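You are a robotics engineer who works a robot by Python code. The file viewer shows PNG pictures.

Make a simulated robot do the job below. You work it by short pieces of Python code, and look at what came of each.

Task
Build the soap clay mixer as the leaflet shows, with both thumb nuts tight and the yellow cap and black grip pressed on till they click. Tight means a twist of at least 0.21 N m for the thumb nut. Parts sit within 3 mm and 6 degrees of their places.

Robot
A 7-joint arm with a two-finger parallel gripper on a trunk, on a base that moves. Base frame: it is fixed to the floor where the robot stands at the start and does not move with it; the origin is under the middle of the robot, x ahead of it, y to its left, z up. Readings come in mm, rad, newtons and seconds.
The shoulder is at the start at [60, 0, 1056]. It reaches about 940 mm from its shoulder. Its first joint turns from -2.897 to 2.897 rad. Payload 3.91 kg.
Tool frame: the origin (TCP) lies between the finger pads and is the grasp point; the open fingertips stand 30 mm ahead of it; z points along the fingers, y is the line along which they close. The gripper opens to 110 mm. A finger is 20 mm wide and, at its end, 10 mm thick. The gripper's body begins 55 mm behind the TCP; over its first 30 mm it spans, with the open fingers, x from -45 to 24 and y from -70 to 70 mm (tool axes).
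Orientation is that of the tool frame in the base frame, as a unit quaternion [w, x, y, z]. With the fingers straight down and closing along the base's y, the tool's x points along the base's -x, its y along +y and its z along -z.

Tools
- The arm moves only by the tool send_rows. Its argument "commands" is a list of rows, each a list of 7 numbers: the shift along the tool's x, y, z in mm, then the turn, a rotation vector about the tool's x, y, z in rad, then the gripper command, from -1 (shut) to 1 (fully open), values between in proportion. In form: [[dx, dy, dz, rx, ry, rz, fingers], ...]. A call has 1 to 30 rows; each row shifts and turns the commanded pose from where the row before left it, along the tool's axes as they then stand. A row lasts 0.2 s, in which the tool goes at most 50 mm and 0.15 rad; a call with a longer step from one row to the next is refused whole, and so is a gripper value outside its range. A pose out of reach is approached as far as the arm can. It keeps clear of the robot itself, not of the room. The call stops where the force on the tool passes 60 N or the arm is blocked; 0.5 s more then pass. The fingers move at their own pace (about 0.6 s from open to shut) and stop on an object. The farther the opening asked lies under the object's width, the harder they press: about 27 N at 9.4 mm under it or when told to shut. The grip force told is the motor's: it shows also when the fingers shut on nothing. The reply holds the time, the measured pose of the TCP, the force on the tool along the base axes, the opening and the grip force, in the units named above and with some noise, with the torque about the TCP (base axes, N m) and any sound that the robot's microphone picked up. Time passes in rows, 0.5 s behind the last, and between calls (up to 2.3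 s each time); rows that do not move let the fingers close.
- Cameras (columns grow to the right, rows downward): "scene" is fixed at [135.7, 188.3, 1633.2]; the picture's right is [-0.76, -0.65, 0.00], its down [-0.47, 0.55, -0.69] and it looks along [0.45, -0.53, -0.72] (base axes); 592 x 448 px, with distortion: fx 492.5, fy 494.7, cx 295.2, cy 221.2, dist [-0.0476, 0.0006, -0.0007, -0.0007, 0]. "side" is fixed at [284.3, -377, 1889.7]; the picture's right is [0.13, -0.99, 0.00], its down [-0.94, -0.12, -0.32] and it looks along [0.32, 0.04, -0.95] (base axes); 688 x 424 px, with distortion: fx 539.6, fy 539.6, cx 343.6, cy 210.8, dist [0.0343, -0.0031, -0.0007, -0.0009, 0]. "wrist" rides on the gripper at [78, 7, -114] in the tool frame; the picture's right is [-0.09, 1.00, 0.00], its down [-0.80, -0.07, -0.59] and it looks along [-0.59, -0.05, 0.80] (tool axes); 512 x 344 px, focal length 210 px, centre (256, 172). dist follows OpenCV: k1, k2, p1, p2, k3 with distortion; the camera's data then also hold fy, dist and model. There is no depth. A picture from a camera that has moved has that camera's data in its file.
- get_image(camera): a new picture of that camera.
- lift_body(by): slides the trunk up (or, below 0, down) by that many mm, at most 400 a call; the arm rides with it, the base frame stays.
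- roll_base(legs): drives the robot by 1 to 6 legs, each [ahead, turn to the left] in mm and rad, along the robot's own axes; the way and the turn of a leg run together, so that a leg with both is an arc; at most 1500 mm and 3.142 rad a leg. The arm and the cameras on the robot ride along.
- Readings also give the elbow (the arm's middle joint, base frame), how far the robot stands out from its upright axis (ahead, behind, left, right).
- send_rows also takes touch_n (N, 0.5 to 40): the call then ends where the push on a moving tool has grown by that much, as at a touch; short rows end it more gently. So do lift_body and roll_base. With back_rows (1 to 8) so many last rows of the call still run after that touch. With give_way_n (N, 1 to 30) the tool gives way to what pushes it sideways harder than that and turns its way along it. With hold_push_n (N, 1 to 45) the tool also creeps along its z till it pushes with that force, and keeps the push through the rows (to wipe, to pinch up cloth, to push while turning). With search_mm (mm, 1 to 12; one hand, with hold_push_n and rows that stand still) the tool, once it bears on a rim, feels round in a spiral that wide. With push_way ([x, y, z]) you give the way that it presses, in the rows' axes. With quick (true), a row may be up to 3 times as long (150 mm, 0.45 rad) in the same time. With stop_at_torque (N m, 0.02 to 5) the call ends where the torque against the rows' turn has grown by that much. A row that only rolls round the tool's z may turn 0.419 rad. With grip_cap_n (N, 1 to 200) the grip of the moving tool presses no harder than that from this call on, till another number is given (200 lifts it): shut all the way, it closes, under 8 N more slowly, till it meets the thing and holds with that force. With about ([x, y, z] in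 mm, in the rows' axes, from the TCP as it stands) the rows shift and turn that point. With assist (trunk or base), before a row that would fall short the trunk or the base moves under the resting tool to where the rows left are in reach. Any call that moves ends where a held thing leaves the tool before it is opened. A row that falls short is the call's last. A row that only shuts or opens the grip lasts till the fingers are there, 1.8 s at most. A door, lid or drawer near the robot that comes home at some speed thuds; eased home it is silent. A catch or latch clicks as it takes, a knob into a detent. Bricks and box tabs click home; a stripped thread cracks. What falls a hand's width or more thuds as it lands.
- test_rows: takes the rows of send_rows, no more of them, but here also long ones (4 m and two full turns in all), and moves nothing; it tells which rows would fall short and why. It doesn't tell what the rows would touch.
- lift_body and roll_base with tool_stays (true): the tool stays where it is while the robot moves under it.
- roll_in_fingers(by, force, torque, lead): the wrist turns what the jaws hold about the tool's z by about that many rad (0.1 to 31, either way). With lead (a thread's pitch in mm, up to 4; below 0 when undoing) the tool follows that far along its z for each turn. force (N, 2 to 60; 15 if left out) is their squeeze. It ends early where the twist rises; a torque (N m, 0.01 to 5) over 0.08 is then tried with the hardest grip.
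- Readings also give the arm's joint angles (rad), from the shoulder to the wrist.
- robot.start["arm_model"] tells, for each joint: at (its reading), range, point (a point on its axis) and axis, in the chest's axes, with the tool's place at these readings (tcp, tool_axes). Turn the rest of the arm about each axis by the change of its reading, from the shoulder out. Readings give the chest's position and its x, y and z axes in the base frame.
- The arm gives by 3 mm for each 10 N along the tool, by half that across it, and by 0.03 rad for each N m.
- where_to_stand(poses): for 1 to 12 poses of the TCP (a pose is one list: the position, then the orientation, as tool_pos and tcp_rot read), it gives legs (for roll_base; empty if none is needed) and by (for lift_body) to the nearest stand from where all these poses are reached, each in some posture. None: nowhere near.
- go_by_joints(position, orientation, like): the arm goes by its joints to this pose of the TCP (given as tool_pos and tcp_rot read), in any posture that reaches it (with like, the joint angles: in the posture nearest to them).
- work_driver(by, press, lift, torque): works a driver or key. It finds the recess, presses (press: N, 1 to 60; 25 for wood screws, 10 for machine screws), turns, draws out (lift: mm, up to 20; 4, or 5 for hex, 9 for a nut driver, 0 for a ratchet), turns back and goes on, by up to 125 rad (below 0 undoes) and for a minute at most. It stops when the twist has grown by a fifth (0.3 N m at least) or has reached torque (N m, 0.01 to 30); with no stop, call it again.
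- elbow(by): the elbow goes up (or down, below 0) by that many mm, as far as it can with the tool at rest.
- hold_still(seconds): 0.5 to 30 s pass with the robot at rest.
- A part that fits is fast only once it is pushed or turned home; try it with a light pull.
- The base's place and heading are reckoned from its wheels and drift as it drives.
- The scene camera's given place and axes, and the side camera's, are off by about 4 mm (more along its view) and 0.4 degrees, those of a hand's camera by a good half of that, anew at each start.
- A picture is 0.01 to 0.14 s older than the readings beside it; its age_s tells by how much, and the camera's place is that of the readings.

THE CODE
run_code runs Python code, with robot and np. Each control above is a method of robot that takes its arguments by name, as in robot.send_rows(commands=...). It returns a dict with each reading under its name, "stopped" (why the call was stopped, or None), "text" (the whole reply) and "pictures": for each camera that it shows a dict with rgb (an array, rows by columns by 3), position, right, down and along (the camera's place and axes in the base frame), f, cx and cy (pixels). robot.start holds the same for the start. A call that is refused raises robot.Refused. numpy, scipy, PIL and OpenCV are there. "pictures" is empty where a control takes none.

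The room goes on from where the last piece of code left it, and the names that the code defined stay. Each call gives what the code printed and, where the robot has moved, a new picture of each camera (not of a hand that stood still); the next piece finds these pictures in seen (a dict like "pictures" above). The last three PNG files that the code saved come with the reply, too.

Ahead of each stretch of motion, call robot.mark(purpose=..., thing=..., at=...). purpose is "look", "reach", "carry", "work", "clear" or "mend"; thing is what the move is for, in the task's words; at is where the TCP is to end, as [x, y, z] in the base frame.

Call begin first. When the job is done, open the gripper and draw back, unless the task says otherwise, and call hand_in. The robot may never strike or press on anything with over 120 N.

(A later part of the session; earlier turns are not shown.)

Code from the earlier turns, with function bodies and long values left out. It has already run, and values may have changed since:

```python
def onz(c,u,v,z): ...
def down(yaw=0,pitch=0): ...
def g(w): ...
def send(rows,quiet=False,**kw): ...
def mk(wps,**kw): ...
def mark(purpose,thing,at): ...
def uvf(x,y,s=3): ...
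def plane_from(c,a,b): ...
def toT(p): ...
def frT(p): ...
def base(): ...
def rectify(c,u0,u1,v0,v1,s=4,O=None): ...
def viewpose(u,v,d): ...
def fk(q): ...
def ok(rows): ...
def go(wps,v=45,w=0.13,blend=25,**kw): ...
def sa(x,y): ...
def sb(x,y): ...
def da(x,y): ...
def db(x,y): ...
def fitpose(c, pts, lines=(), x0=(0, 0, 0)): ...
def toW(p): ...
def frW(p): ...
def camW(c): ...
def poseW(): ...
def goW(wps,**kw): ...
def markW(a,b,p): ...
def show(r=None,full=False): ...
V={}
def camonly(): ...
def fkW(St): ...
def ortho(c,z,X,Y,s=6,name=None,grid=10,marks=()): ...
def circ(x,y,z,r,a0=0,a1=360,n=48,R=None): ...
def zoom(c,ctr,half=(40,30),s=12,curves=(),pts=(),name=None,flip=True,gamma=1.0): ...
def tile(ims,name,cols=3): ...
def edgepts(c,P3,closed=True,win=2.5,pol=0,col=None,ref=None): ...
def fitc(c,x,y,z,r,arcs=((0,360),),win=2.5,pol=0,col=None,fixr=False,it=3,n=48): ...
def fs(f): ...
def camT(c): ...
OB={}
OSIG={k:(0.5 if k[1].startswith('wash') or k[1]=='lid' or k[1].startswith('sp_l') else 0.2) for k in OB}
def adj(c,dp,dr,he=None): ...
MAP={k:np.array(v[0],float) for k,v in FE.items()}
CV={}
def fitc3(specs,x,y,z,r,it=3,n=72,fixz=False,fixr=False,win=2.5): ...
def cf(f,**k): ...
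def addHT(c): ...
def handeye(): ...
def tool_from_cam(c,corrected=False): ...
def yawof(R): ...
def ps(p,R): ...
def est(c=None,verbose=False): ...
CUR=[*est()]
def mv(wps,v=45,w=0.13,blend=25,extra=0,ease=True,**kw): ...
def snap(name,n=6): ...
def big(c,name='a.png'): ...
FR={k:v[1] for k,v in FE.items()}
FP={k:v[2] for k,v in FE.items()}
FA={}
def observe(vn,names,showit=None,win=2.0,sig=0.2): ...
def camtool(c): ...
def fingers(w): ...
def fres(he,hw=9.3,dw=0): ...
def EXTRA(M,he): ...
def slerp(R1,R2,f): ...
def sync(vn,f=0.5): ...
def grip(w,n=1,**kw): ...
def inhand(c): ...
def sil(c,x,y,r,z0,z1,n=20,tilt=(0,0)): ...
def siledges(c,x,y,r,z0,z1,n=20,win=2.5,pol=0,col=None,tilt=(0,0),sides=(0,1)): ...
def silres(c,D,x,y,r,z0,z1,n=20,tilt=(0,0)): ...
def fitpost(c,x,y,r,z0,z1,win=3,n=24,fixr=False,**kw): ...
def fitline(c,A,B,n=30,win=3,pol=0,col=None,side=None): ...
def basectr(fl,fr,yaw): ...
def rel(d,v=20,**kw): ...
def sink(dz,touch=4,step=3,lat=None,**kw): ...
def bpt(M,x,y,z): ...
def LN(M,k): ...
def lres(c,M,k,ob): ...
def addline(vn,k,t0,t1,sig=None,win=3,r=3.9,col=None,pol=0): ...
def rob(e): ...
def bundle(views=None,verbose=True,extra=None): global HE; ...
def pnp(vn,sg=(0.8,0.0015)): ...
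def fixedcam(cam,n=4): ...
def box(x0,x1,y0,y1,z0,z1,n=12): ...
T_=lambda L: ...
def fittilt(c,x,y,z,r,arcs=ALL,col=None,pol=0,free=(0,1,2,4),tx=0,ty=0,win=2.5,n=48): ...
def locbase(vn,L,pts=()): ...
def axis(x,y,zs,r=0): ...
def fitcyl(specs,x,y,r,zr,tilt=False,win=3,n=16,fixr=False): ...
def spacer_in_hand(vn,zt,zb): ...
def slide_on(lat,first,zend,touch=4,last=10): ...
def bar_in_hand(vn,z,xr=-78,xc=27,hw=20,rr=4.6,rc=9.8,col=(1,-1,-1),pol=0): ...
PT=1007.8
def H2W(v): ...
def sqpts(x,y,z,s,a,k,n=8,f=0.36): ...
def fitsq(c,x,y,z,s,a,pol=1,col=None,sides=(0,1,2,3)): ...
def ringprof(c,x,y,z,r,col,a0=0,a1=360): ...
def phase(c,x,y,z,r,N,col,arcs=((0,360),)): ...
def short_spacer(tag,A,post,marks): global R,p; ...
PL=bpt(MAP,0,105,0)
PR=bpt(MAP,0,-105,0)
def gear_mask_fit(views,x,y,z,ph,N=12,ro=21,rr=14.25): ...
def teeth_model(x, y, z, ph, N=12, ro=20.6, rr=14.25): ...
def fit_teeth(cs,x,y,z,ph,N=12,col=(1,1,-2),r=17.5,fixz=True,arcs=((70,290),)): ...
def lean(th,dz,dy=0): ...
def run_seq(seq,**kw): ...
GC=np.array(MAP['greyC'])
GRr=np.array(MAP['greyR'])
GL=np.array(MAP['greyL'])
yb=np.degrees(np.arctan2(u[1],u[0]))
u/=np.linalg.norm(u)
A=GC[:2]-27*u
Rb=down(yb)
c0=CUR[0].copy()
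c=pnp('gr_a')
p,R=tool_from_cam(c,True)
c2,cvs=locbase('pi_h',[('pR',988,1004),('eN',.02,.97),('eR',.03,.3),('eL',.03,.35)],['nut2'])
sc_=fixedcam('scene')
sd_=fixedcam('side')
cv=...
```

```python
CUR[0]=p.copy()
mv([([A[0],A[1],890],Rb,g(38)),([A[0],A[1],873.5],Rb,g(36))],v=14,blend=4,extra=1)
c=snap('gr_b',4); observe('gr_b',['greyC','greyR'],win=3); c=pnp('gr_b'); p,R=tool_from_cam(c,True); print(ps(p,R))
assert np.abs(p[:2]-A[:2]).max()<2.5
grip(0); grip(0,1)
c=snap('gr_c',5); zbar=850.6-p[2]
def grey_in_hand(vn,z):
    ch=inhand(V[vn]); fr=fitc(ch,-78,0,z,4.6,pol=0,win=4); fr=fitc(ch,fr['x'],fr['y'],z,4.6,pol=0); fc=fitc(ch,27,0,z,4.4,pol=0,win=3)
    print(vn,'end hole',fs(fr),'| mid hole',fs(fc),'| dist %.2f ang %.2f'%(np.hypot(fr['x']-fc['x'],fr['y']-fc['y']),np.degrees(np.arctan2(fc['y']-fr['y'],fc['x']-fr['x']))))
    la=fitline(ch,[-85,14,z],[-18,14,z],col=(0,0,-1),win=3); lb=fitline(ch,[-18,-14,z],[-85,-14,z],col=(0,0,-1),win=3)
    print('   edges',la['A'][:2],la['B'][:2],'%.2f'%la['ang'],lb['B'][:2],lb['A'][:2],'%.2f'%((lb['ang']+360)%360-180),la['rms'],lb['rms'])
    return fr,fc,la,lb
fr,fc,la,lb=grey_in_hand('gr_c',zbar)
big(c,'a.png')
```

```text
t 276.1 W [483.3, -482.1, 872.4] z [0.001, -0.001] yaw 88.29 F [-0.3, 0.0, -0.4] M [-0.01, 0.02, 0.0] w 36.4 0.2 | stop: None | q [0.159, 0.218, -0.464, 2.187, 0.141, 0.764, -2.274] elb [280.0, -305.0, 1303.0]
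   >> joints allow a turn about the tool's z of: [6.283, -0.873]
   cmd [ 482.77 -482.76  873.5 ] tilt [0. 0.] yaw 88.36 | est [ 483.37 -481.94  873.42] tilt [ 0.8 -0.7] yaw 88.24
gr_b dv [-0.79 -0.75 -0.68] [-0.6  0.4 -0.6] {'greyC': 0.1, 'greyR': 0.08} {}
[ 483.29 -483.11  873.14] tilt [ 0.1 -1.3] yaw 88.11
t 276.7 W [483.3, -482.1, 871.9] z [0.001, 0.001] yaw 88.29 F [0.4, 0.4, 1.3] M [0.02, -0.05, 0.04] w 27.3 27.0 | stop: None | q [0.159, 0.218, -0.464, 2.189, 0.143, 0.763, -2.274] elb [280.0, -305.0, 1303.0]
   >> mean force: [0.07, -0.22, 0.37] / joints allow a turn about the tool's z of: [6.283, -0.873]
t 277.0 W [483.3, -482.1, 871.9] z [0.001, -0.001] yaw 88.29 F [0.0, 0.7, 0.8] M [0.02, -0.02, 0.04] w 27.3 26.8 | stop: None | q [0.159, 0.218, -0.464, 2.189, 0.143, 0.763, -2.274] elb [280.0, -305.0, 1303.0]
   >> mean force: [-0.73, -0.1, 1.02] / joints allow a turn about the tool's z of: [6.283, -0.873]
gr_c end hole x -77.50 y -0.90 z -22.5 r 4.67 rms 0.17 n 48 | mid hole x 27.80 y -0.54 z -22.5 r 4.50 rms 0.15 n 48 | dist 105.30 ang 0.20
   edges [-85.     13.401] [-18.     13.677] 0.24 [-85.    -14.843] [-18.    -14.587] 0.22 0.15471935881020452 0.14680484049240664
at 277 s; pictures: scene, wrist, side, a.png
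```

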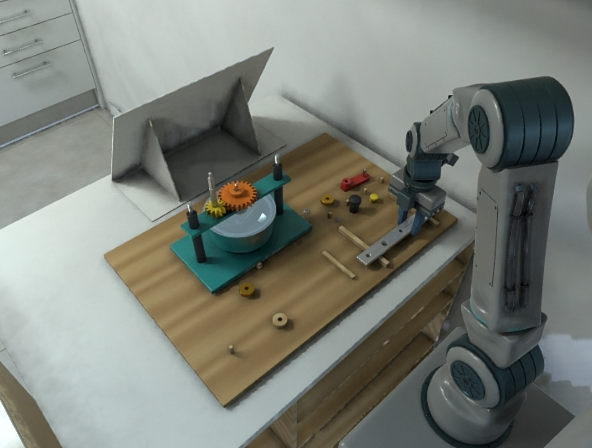

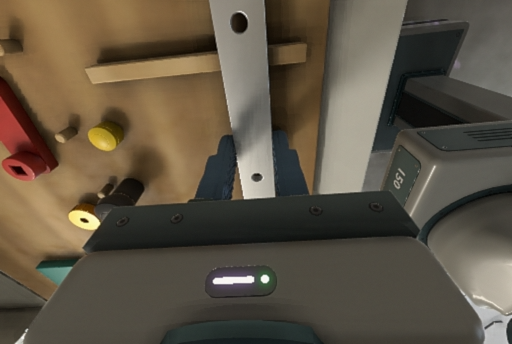

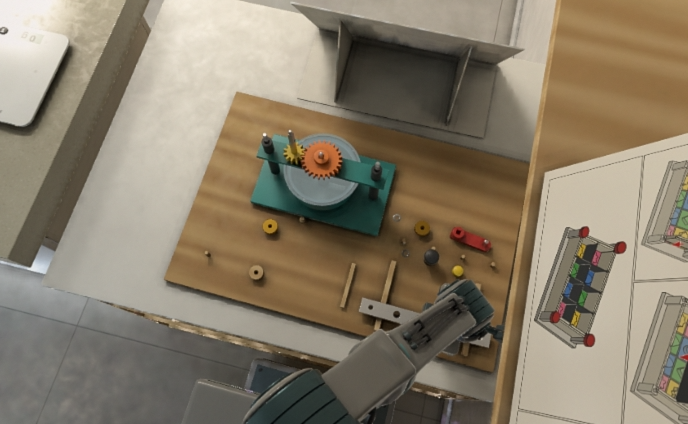

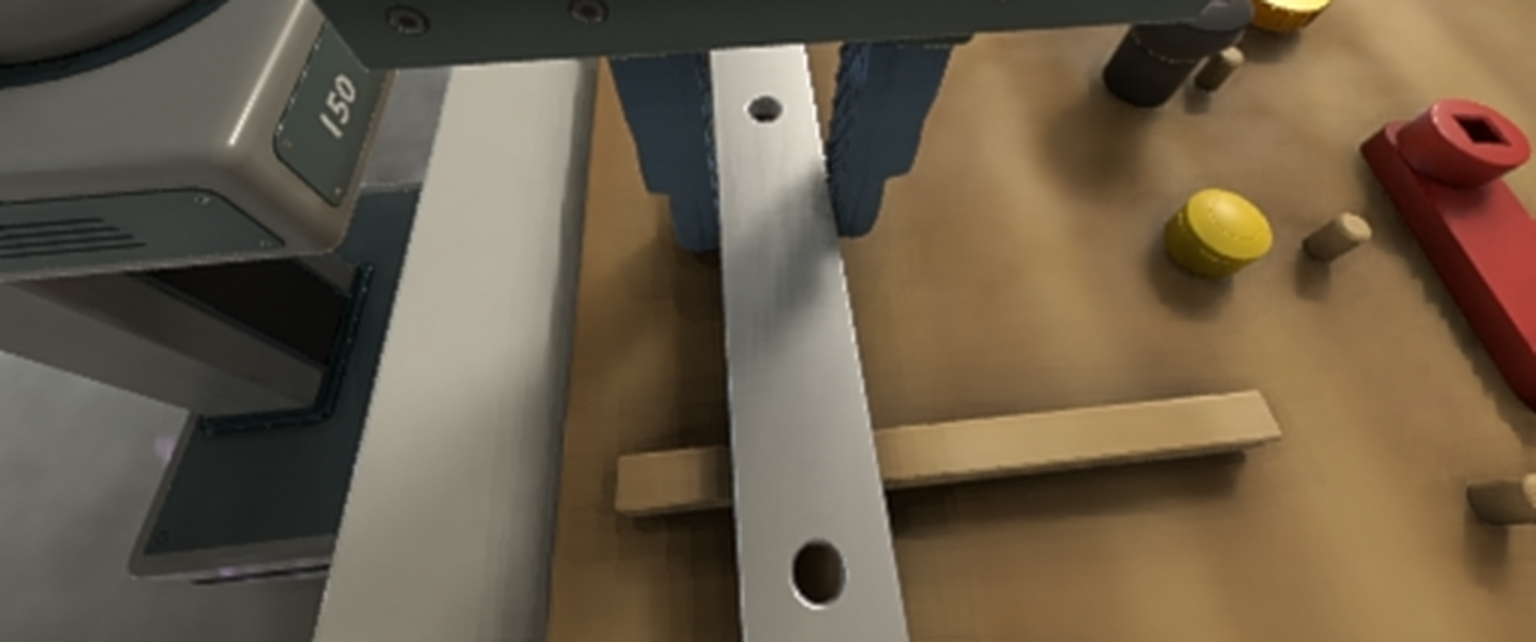

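```python
B0=bpt(MAP,0,-27.7,0); T=B0[:2]+[-0.55,0]; Rt=down(88.5-0.2)
markW('carry','grey bar',[T[0],T[1],1012])
CUR[0]=p.copy()
r=rel([0,0,24],v=16)
snap('gr_d0',2); fr,fc,la,lb=grey_in_hand('gr_d0',zbar)
assert abs(fc['x']-27.8)<1.2 and not r['stopped']
mv([([p[0]+4,p[1]+6,960],None),([590,-330,1092],Rt),([T[0]-25,T[1]-6,1098],Rt),([T[0],T[1],1097],Rt),([T[0],T[1],1086],Rt)],v=42,blend=16,extra=2)
snap('gr_d',6); fr,fc,la,lb=grey_in_hand('gr_d',zbar); big(CV['gr_d'],'a.png')
```

```text
t 277.9 W [484.6, -481.3, 896.5] z [0.0, 0.0] yaw 88.29 F [-0.3, 0.4, -0.6] M [-0.06, -0.02, 0.01] w 27.3 26.7 | stop: None | q [0.145, 0.171, -0.469, 2.159, 0.105, 0.831, -2.238] elb [260.0, -305.0, 1311.0]
   >> joints allow a turn about the tool's z of: [6.283, -0.698]
   cmd [ 483.29 -483.11  897.14] tilt [0. 0.] yaw 88.36 | est [ 483.71 -481.45  897.31] tilt [ 0.4 -0.4] yaw 88.31
gr_d0 end hole x -77.48 y -0.81 z -22.5 r 4.75 rms 0.16 n 48 | mid hole x 27.67 y -0.51 z -22.5 r 4.54 rms 0.15 n 48 | dist 105.15 ang 0.17
   edges [-85.     13.443] [-18.     13.732] 0.25 [-85.    -14.799] [-18.    -14.546] 0.22 0.2597783740652127 0.222883229377644
t 280.8 W [714.0, -226.4, 1085.4] z [0.0, 0.0] yaw 88.29 F [0.3, -0.1, -1.7] M [-0.05, 0.03, -0.03] w 27.3 27.2 | stop: None | q [-0.253, 0.447, -0.25, 1.183, 0.106, 1.524, -1.534] elb [365.0, -235.0, 1266.0]
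   >> mean force: [0.45, -0.15, -1.57] / joints allow a turn about the tool's z of: [5.061, -1.571]
   cmd [ 713.48 -226.73 1086.  ] tilt [0. 0.] yaw 88.30 | est [ 713.97 -226.22 1085.68] tilt [ 0.3 -0.9] yaw 88.23
gr_d end hole x -77.57 y -0.90 z -22.5 r 4.84 rms 0.14 n 44 | mid hole x 27.59 y -0.42 z -22.5 r 4.59 rms 0.15 n 48 | dist 105.17 ang 0.26
   edges [-85.     13.255] [-18.     13.366] 0.09 [-85.    -14.719] [-17.995 -13.982] 0.63 0.2915665695425056 0.40552232391764337
at 281 s; pictures: scene, wrist, side, a.png
```

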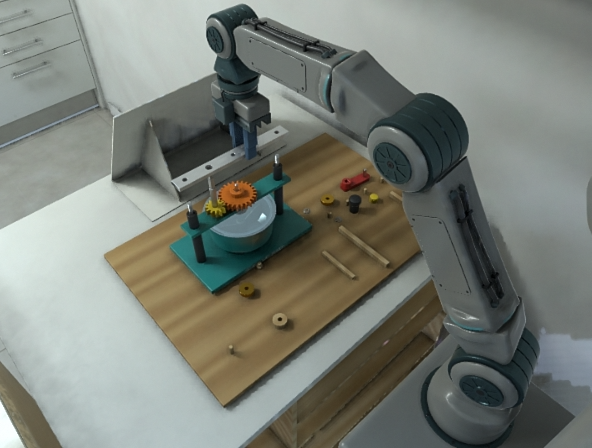

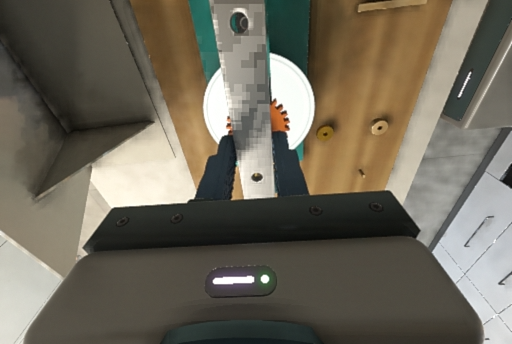

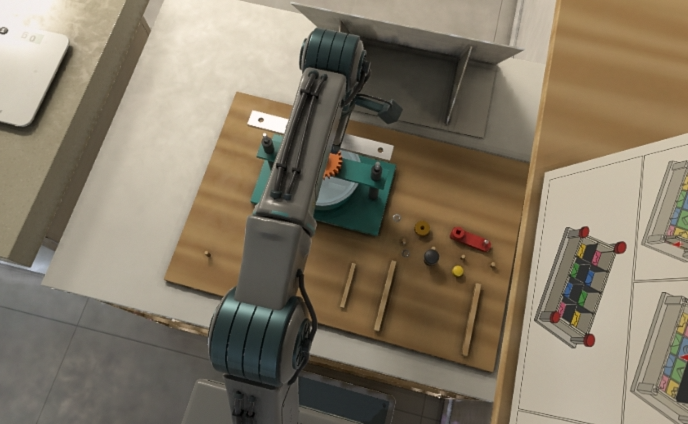

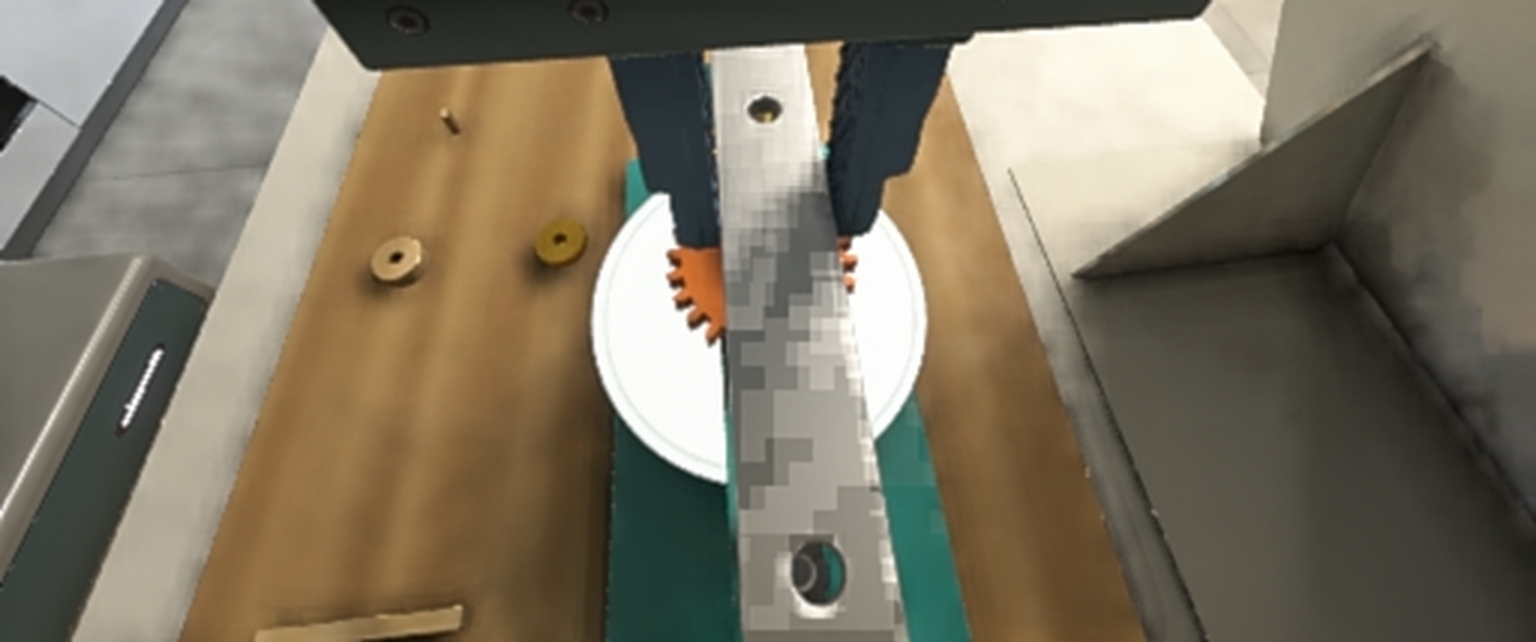

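```python
def loc_bar(vn,eN=(.05,.8),eF=(.05,.3)):
    for it in range(2):
        cvs=[addline(vn,'eN',*eN),addline(vn,'eF',*eF,col=(1,-1,-1))]
        observe(vn,['nut1','sock'],win=3)
        c=pnp(vn)
    return c,cvs
MAP['sock']=np.array([500.4,-117.4,844.7]); FR['sock']=4.0; FP['sock']=1
c,cvs=loc_bar('gr_d'); p,R=tool_from_cam(c,True); print(ps(p,R))
hR=np.array([-77.5,-0.88,zbar]); hC=np.array([27.6,-0.5,zbar]); ub=(hC-hR)/np.linalg.norm(hC-hR); hP=hR+ub*159; hL=hR+ub*210
def rep():
    for n,h,t in(('R',hR,PR),('C',hC,[715,-199]),('P',hP,[716.5,-145.6]),('L',hL,PL)): w=H2W(h-[0,0,8]); print(n,w,'off',(w[:2]-np.array(t)[:2]).round(2))
rep()
zoom(c,(240,22),(16,16),24,curves=[circ(PR[0],PR[1],PT,3.9,0,360,24),circ(*H2W(hR),4.6,0,360,24),circ(*H2W(hR-[0,0,8]),4.5,0,360,24)],name='a.png',gamma=0.7)
sc_=fixedcam('scene'); sd_=fixedcam('side')
cv=[circ(*H2W(h),r_,0,360,14) for h,r_ in((hL,4.5),(hP,6.7),(hC,4.5),(hR,4.5))]
tile([zoom(sc_,(230,165),(62,40),7,curves=cv,flip=False),zoom(sd_,(320,135),(78,40),6,curves=cv,flip=False)],'b.png',1)
zoom(c,(280,90),(110,85),5,curves=cvs,name='c.png')
```

```text
gr_d dv [ 0.25 -0.63 -1.01] [-1.5 -0.5 -1.6] {'nut1': 0.23, 'sock': 0.09} {'eN': 1.31, 'eF': 0.18}
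gr_d dv [ 0.32 -0.66 -0.86] [-1.5 -0.6 -1.3] {'nut1': 0.21, 'sock': 0.08} {'eN': 0.91, 'eF': 0.11}
[ 714.24 -226.78 1085.41] tilt [ 1.4 -2.9] yaw 88.19
R [ 712.72  -304.353 1055.093] off [ 0.72 -0.35]
C [ 715.653 -199.294 1054.792] off [ 0.65 -0.29]
P [ 717.156 -145.416 1054.637] off [0.66 0.18]
L [ 718.579  -94.436 1054.491] off [ 1.08 -0.36]
at 281 s; pictures: a.png, b.png, c.png
```

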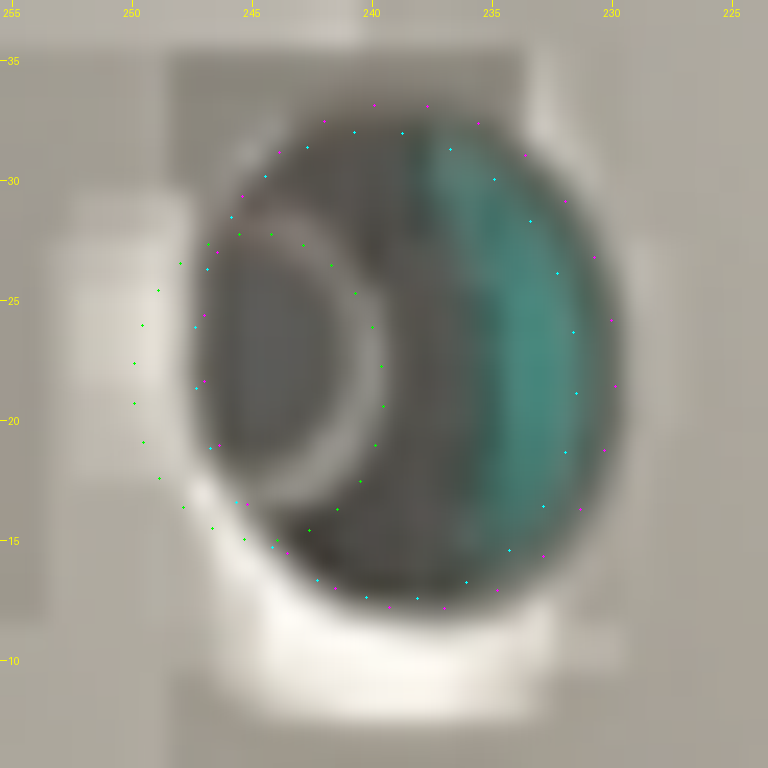

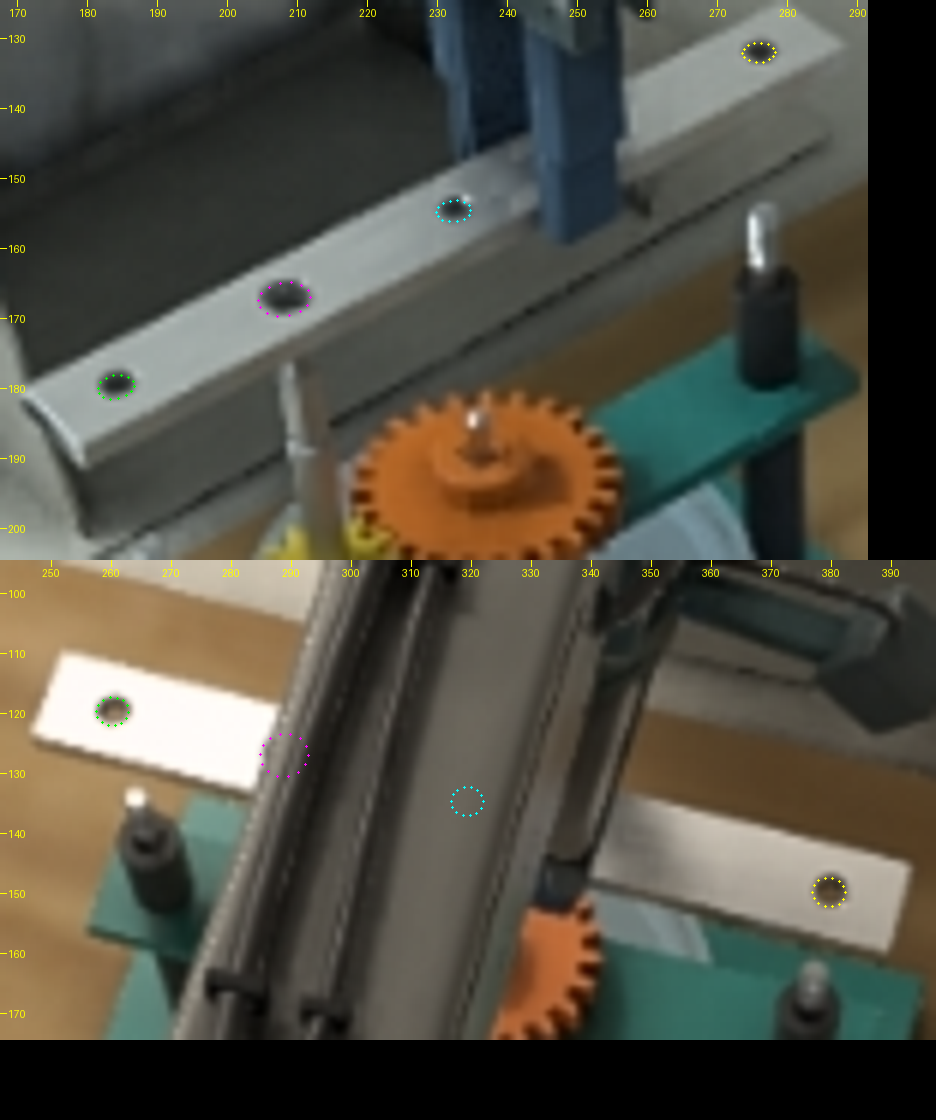

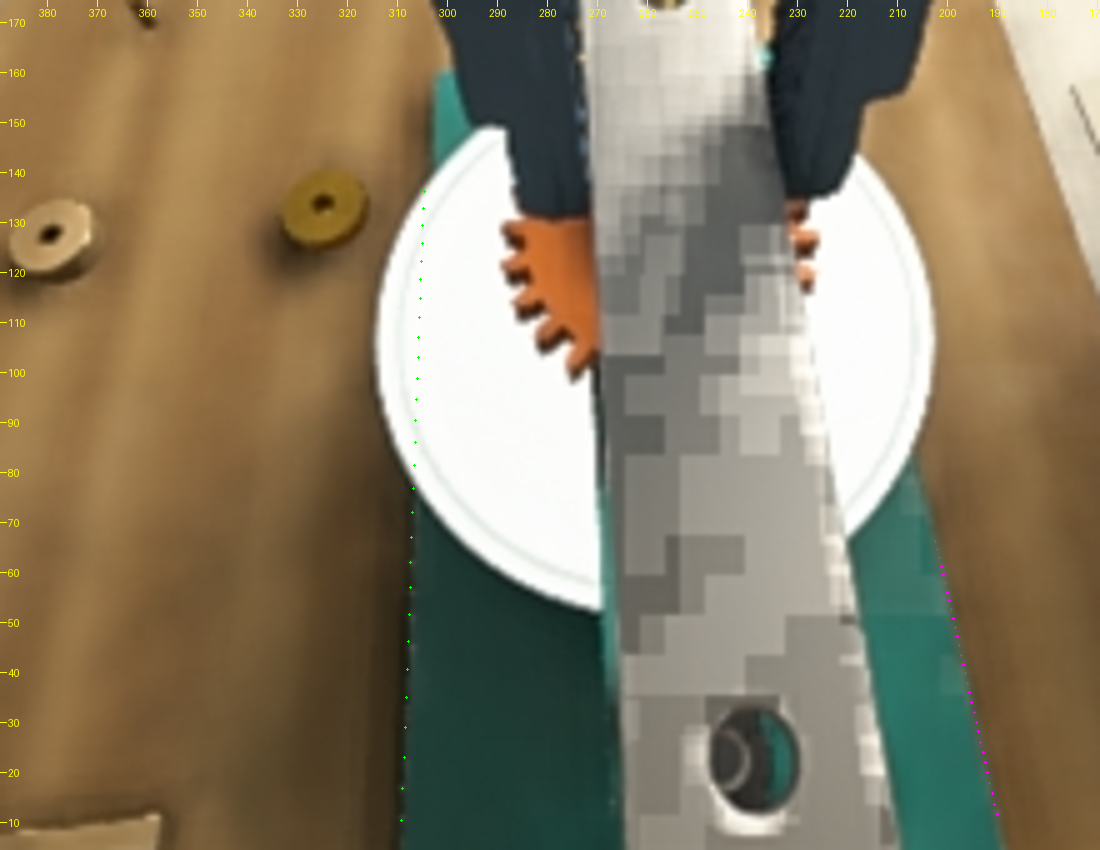

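```python
MAP['postR']=np.array([PR[0],PR[1],PT-1.0]); FR['postR']=3.9; FP['postR']=-1; FA['postR']=((-80,80),)
def loc_bar(vn,eN=(.03,.40),eF=(.03,.27),post=True):
    for it in range(2):
        cvs=[addline(vn,'eN',*eN),addline(vn,'eF',*eF,col=(1,-1,-1))]
        observe(vn,['nut1','sock'],win=3)
        if post:
            f=fitc(CV[vn],*MAP['postR'],3.9,arcs=FA['postR'],pol=-1,fixr=True,win=2); OB[(vn,'postR')]=f['uv']; OSIG[(vn,'postR')]=0.25
        c=pnp(vn)
    return c,cvs
c,cvs=loc_bar('gr_d'); p,R=tool_from_cam(c,True); print(ps(p,R)); rep()
d=-(H2W(hR-[0,0,8])[:2]-PR[:2]+H2W(hL-[0,0,8])[:2]-PL[:2])/2; print(d)
assert np.abs(d).max()<2
CUR[0]=p.copy()
r=sink(p[2]-1042.5,touch=3,step=4,lat=d)
c=snap('gr_e',6); fr,fc,la,lb=grey_in_hand('gr_e',zbar)
zoom(c,(240,22),(16,16),24,name='a.png',gamma=0.7); big(c,'b.png')
```

```text
gr_d dv [-0.03 -1.37 -0.58] [-0.9 -1.2 -2.3] {'nut1': 0.16, 'sock': 0.2, 'postR': 0.19} {'eN': 0.17, 'eF': 0.05}
gr_d dv [-0.05 -1.39 -0.57] [-0.9 -1.2 -2.4] {'nut1': 0.13, 'sock': 0.21, 'postR': 0.2} {'eN': 0.25, 'eF': 0.02}
[ 714.02 -227.45 1085.76] tilt [ 1.9 -2.3] yaw 88.13
R [ 712.437 -305.009 1055.396] off [ 0.43 -1.01]
C [ 715.479 -199.953 1055.161] off [ 0.48 -0.95]
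P [ 717.039 -146.076 1055.04 ] off [ 0.54 -0.48]
L [ 718.515  -95.098 1054.926] off [ 1.02 -1.02]
[-0.725  1.015]
t 283.7 W [715.1, -225.7, 1043.4] z [0.001, -0.001] yaw 88.29 F [0.7, -0.3, -1.3] M [-0.03, 0.0, 0.01] w 27.3 27.3 | stop: None | q [-0.258, 0.445, -0.239, 1.302, 0.103, 1.405, -1.534] elb [364.0, -229.0, 1271.0]
   >> joints allow a turn about the tool's z of: [5.061, -1.571]
   cmd [ 713.3  -226.44 1042.5 ] tilt [0. 0.] yaw 88.30 | est [ 714.16 -224.73 1043.57] tilt [ 1.2 -1.5] yaw 88.29
gr_e end hole x -77.43 y -0.82 z -22.5 r 4.79 rms 0.15 n 48 | mid hole x 27.69 y -0.51 z -22.5 r 4.52 rms 0.16 n 47 | dist 105.12 ang 0.17
   edges [-85.    13.21] [-18.     13.706] 0.42 [-85.    -14.661] [-18.    -14.543] 0.10 0.2936792610789714 0.27926728127024353
at 284 s; pictures: scene, wrist, side, a.png, b.png
```

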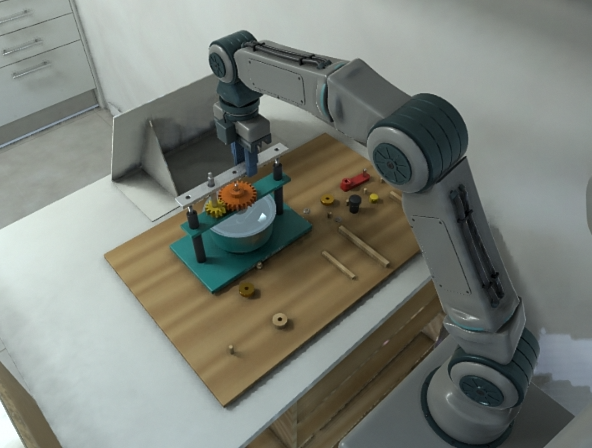

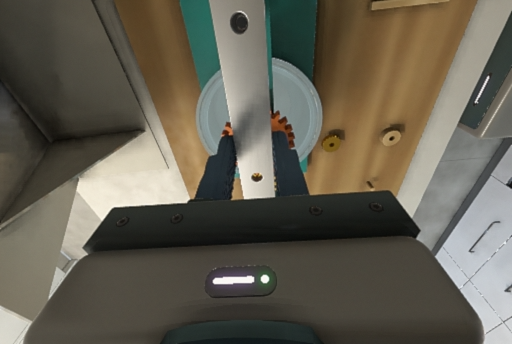

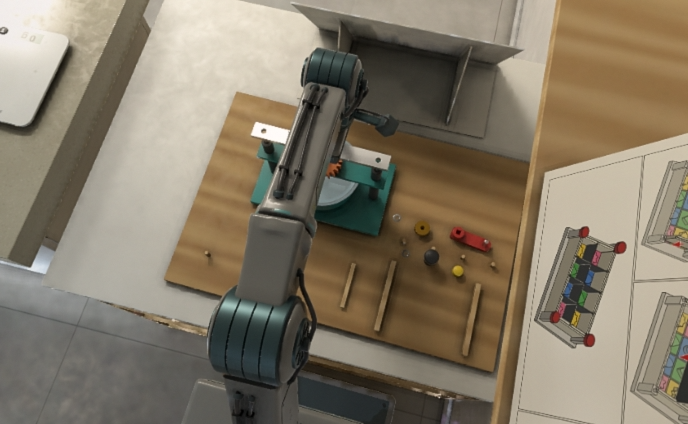

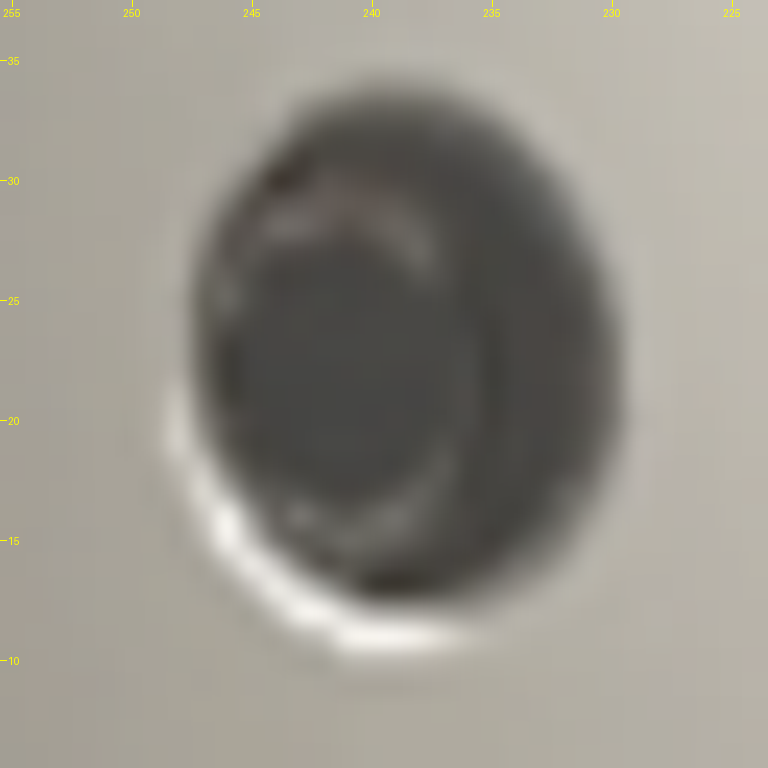

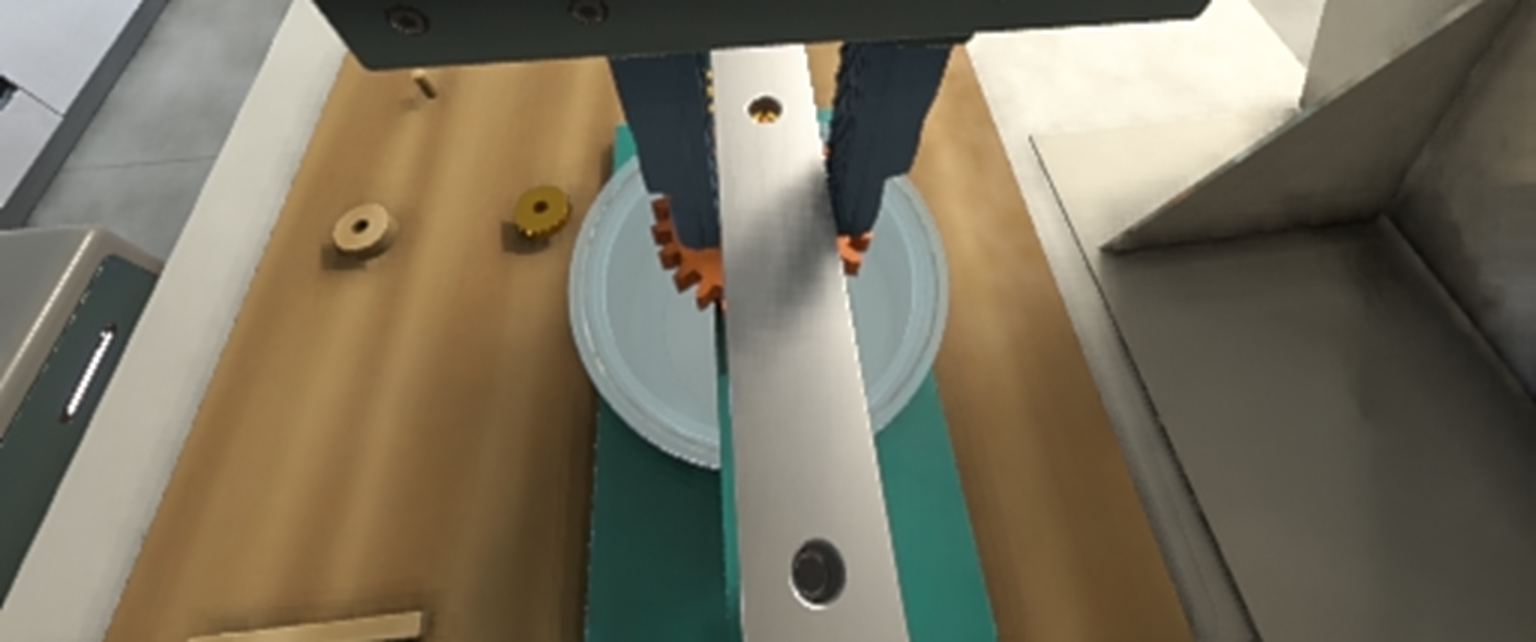

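```python
for it in range(2):
    cvs=[addline('gr_e','eN',.03,.40),addline('gr_e','eF',.03,.27,col=(1,-1,-1))]; observe('gr_e',['nut1','sock'],win=3)
    OB[('gr_e','postR')]=np.array([241.1,21.9]); OSIG[('gr_e','postR')]=0.3
    c=pnp('gr_e')
p,R=tool_from_cam(c,True); print(ps(p,R)); rep()
zoom(c,(240,22),(16,16),24,curves=[circ(PR[0],PR[1],PT,2.9,0,360,24),circ(*H2W(hR),4.6,0,360,24),circ(*H2W(hR-[0,0,8]),4.5,0,360,24)],name='a.png',gamma=0.7)
sc_=fixedcam('scene'); sd_=fixedcam('side')
cv=[circ(*H2W(h),r_,0,360,14) for h,r_ in((hL,4.5),(hP,6.7),(hC,4.5),(hR,4.5))]
tile([zoom(sc_,(230,180),(62,40),8,curves=cv,flip=False),zoom(sd_,(320,145),(78,30),8,curves=cv,flip=False)],'b.png',1)
for cam in (sd_,):
    for h in (hL,hR): print(H2W(h),fs(fitc(cam,*H2W(h),4.5,pol=1)))
```

```text
gr_e dv [ 0.4  -1.75 -0.19] [ 0.   0.3 -2. ] {'nut1': 0.08, 'sock': 0.18, 'postR': 0.26} {'eN': 0.19, 'eF': 0.28}
gr_e dv [ 0.36 -1.75 -0.03] [-0.  -0.2 -1.8] {'nut1': 0.06, 'sock': 0.17, 'postR': 0.24} {'eN': 0.16, 'eF': 0.12}
[ 714.17 -226.23 1043.07] tilt [ 0.9 -2.5] yaw 88.17
R [ 712.594 -303.797 1012.734] off [0.59 0.21]
C [ 715.576 -198.739 1012.469] off [0.58 0.26]
P [ 717.105 -144.861 1012.333] off [0.6  0.74]
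L [ 718.552  -93.882 1012.205] off [1.05 0.19]
[ 718.544  -93.861 1020.205] x 719.32 y -93.10 z 1020.2 r 4.57 rms 0.15 n 48
[ 712.587 -303.776 1020.734] x 713.66 y -303.45 z 1020.7 r 4.53 rms 0.01 n 48
at 284 s; pictures: a.png, b.png
```

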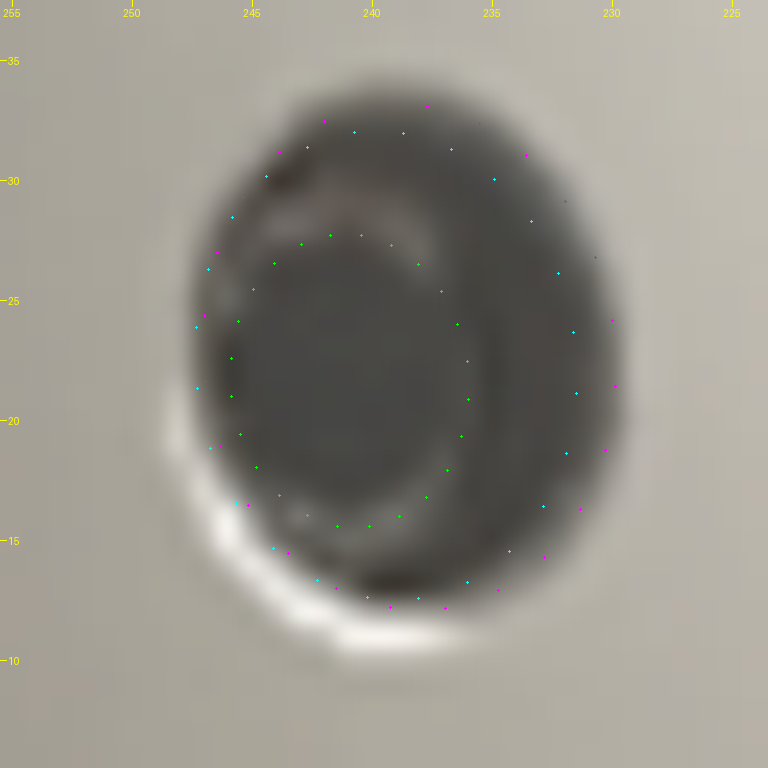

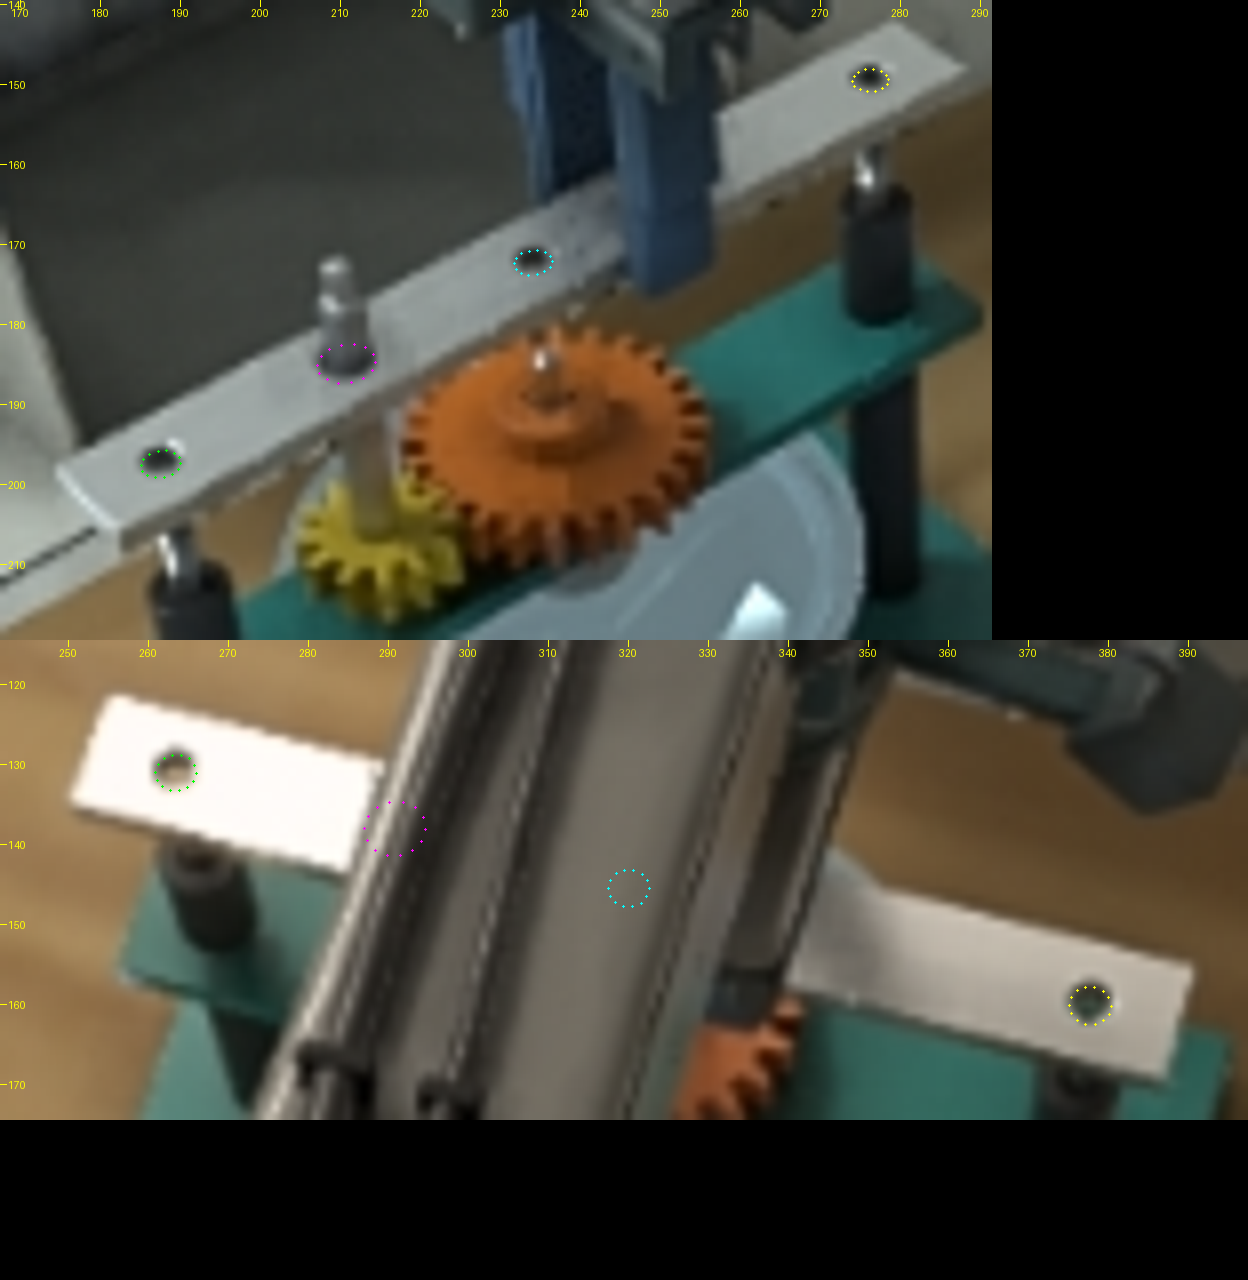

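```python
CUR[0]=p.copy()
r=sink(10,touch=2.5,step=2,lat=[-0.85,-0.25])
c=snap('gr_f',5); fr,fc,la,lb=grey_in_hand('gr_f',zbar)
zoom(c,(240,22),(16,16),24,name='a.png',gamma=0.7)
sc_=fixedcam('scene'); zoom(sc_,(230,183),(62,40),8,flip=False,name='b.png')
```

```text
t 285.3 W [712.9, -225.9, 1033.8] z [0.0, 0.0] yaw 88.29 F [0.0, 0.8, -2.1] M [-0.04, 0.0, -0.01] w 27.3 27.1 | stop: None | q [-0.258, 0.445, -0.237, 1.333, 0.103, 1.375, -1.534] elb [361.0, -229.0, 1269.0]
   >> joints allow a turn about the tool's z of: [5.061, -1.571]
   cmd [ 713.32 -226.48 1033.07] tilt [0. 0.] yaw 88.30 | est [ 712.84 -225.33 1033.61] tilt [ 0.4 -0.1] yaw 88.26
gr_f end hole x -77.46 y -0.84 z -22.5 r 4.78 rms 0.15 n 48 | mid hole x 27.67 y -0.49 z -22.5 r 4.52 rms 0.16 n 48 | dist 105.13 ang 0.19
   edges [-84.999  13.237] [-18.     13.661] 0.36 [-85.    -14.637] [-18.    -14.536] 0.09 0.2972438841404764 0.17694616501045257
at 285 s; pictures: scene, wrist, side, a.png, b.png
```

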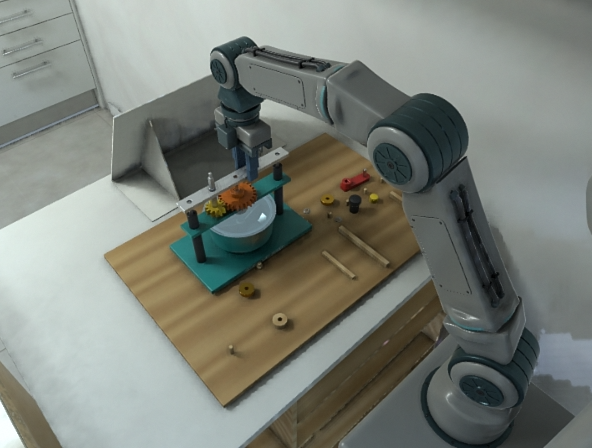

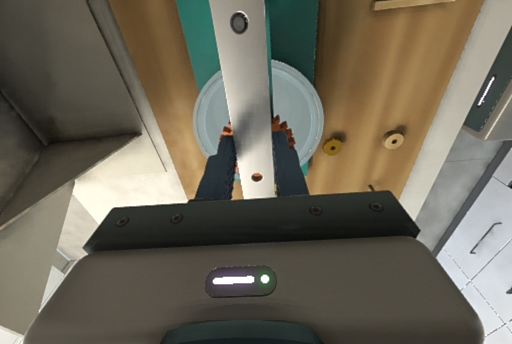

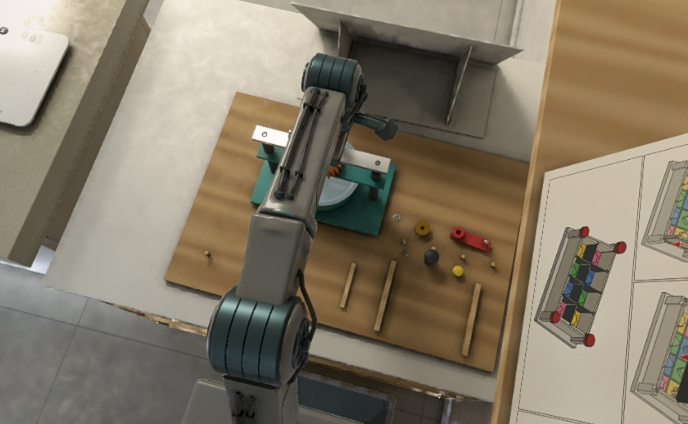

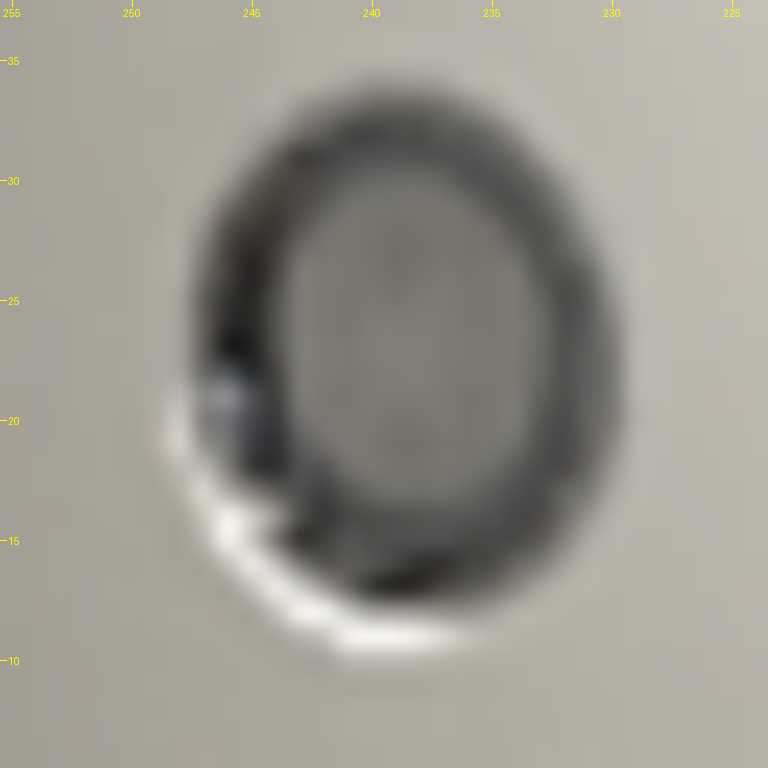

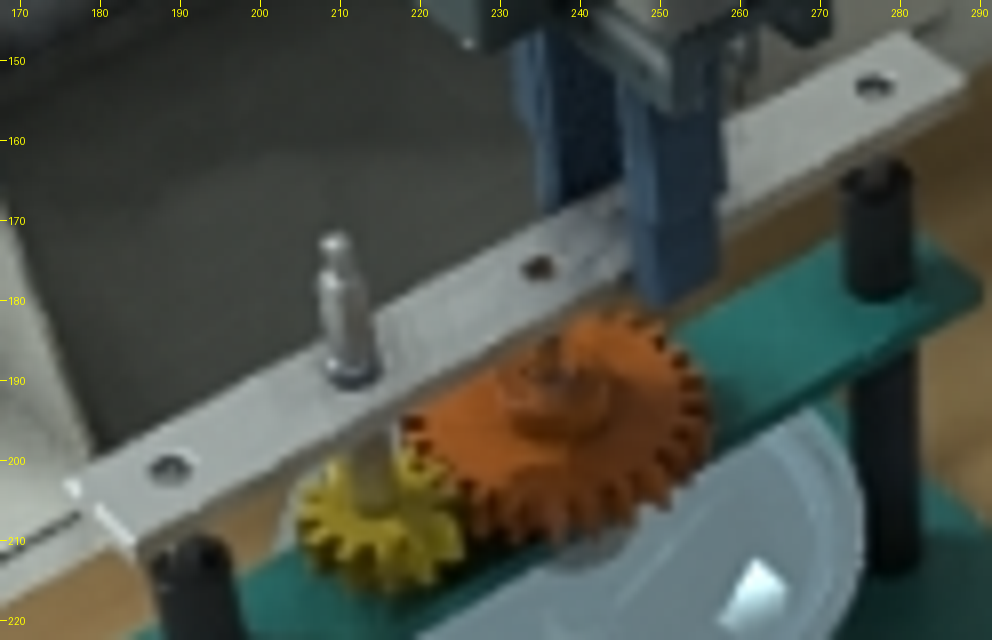

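```python
r=sink(26,touch=4,step=2.6,lat=[0.2,0])
c=snap('gr_g',5); fr,fc,la,lb=grey_in_hand('gr_g',zbar); big(c,'a.png')
sc_=fixedcam('scene'); zoom(sc_,(230,188),(62,40),8,flip=False,name='b.png')
```

```text
t 287.5 W [712.2, -226.1, 1018.4] z [0.001, -0.001] yaw 88.29 F [-0.4, 0.3, 1.3] M [-0.01, 0.0, -0.01] w 27.3 27.1 | stop: stopped in row 9: the force on the tool changed by as much as was asked; the commanded pose now lies on the row's line, as far along as the tool got | q [-0.255, 0.449, -0.232, 1.367, 0.103, 1.337, -1.536] elb [365.0, -228.0, 1269.0]
   >> joints allow a turn about the tool's z of: [5.061, -1.571] / stopped in row 9: the force on the tool changed by as much as was asked; the commanded pose now lies on the row's line, as far along as the tool got
   cmd [ 713.52 -226.48 1007.07] tilt [0. 0.] yaw 88.30 | est [ 712.2  -225.35 1018.71] tilt [ 0.6 -0.8] yaw 88.20
gr_g end hole x -77.47 y -0.93 z -22.5 r 4.80 rms 0.37 n 38 | mid hole x 27.68 y -0.54 z -22.5 r 4.51 rms 0.15 n 48 | dist 105.15 ang 0.21
   edges [-85.     13.302] [-18.     13.678] 0.32 [-85.    -14.598] [-18.    -14.534] 0.05 0.14550093787062887 0.27804662027987664
at 288 s; pictures: scene, wrist, side, a.png, b.png
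```

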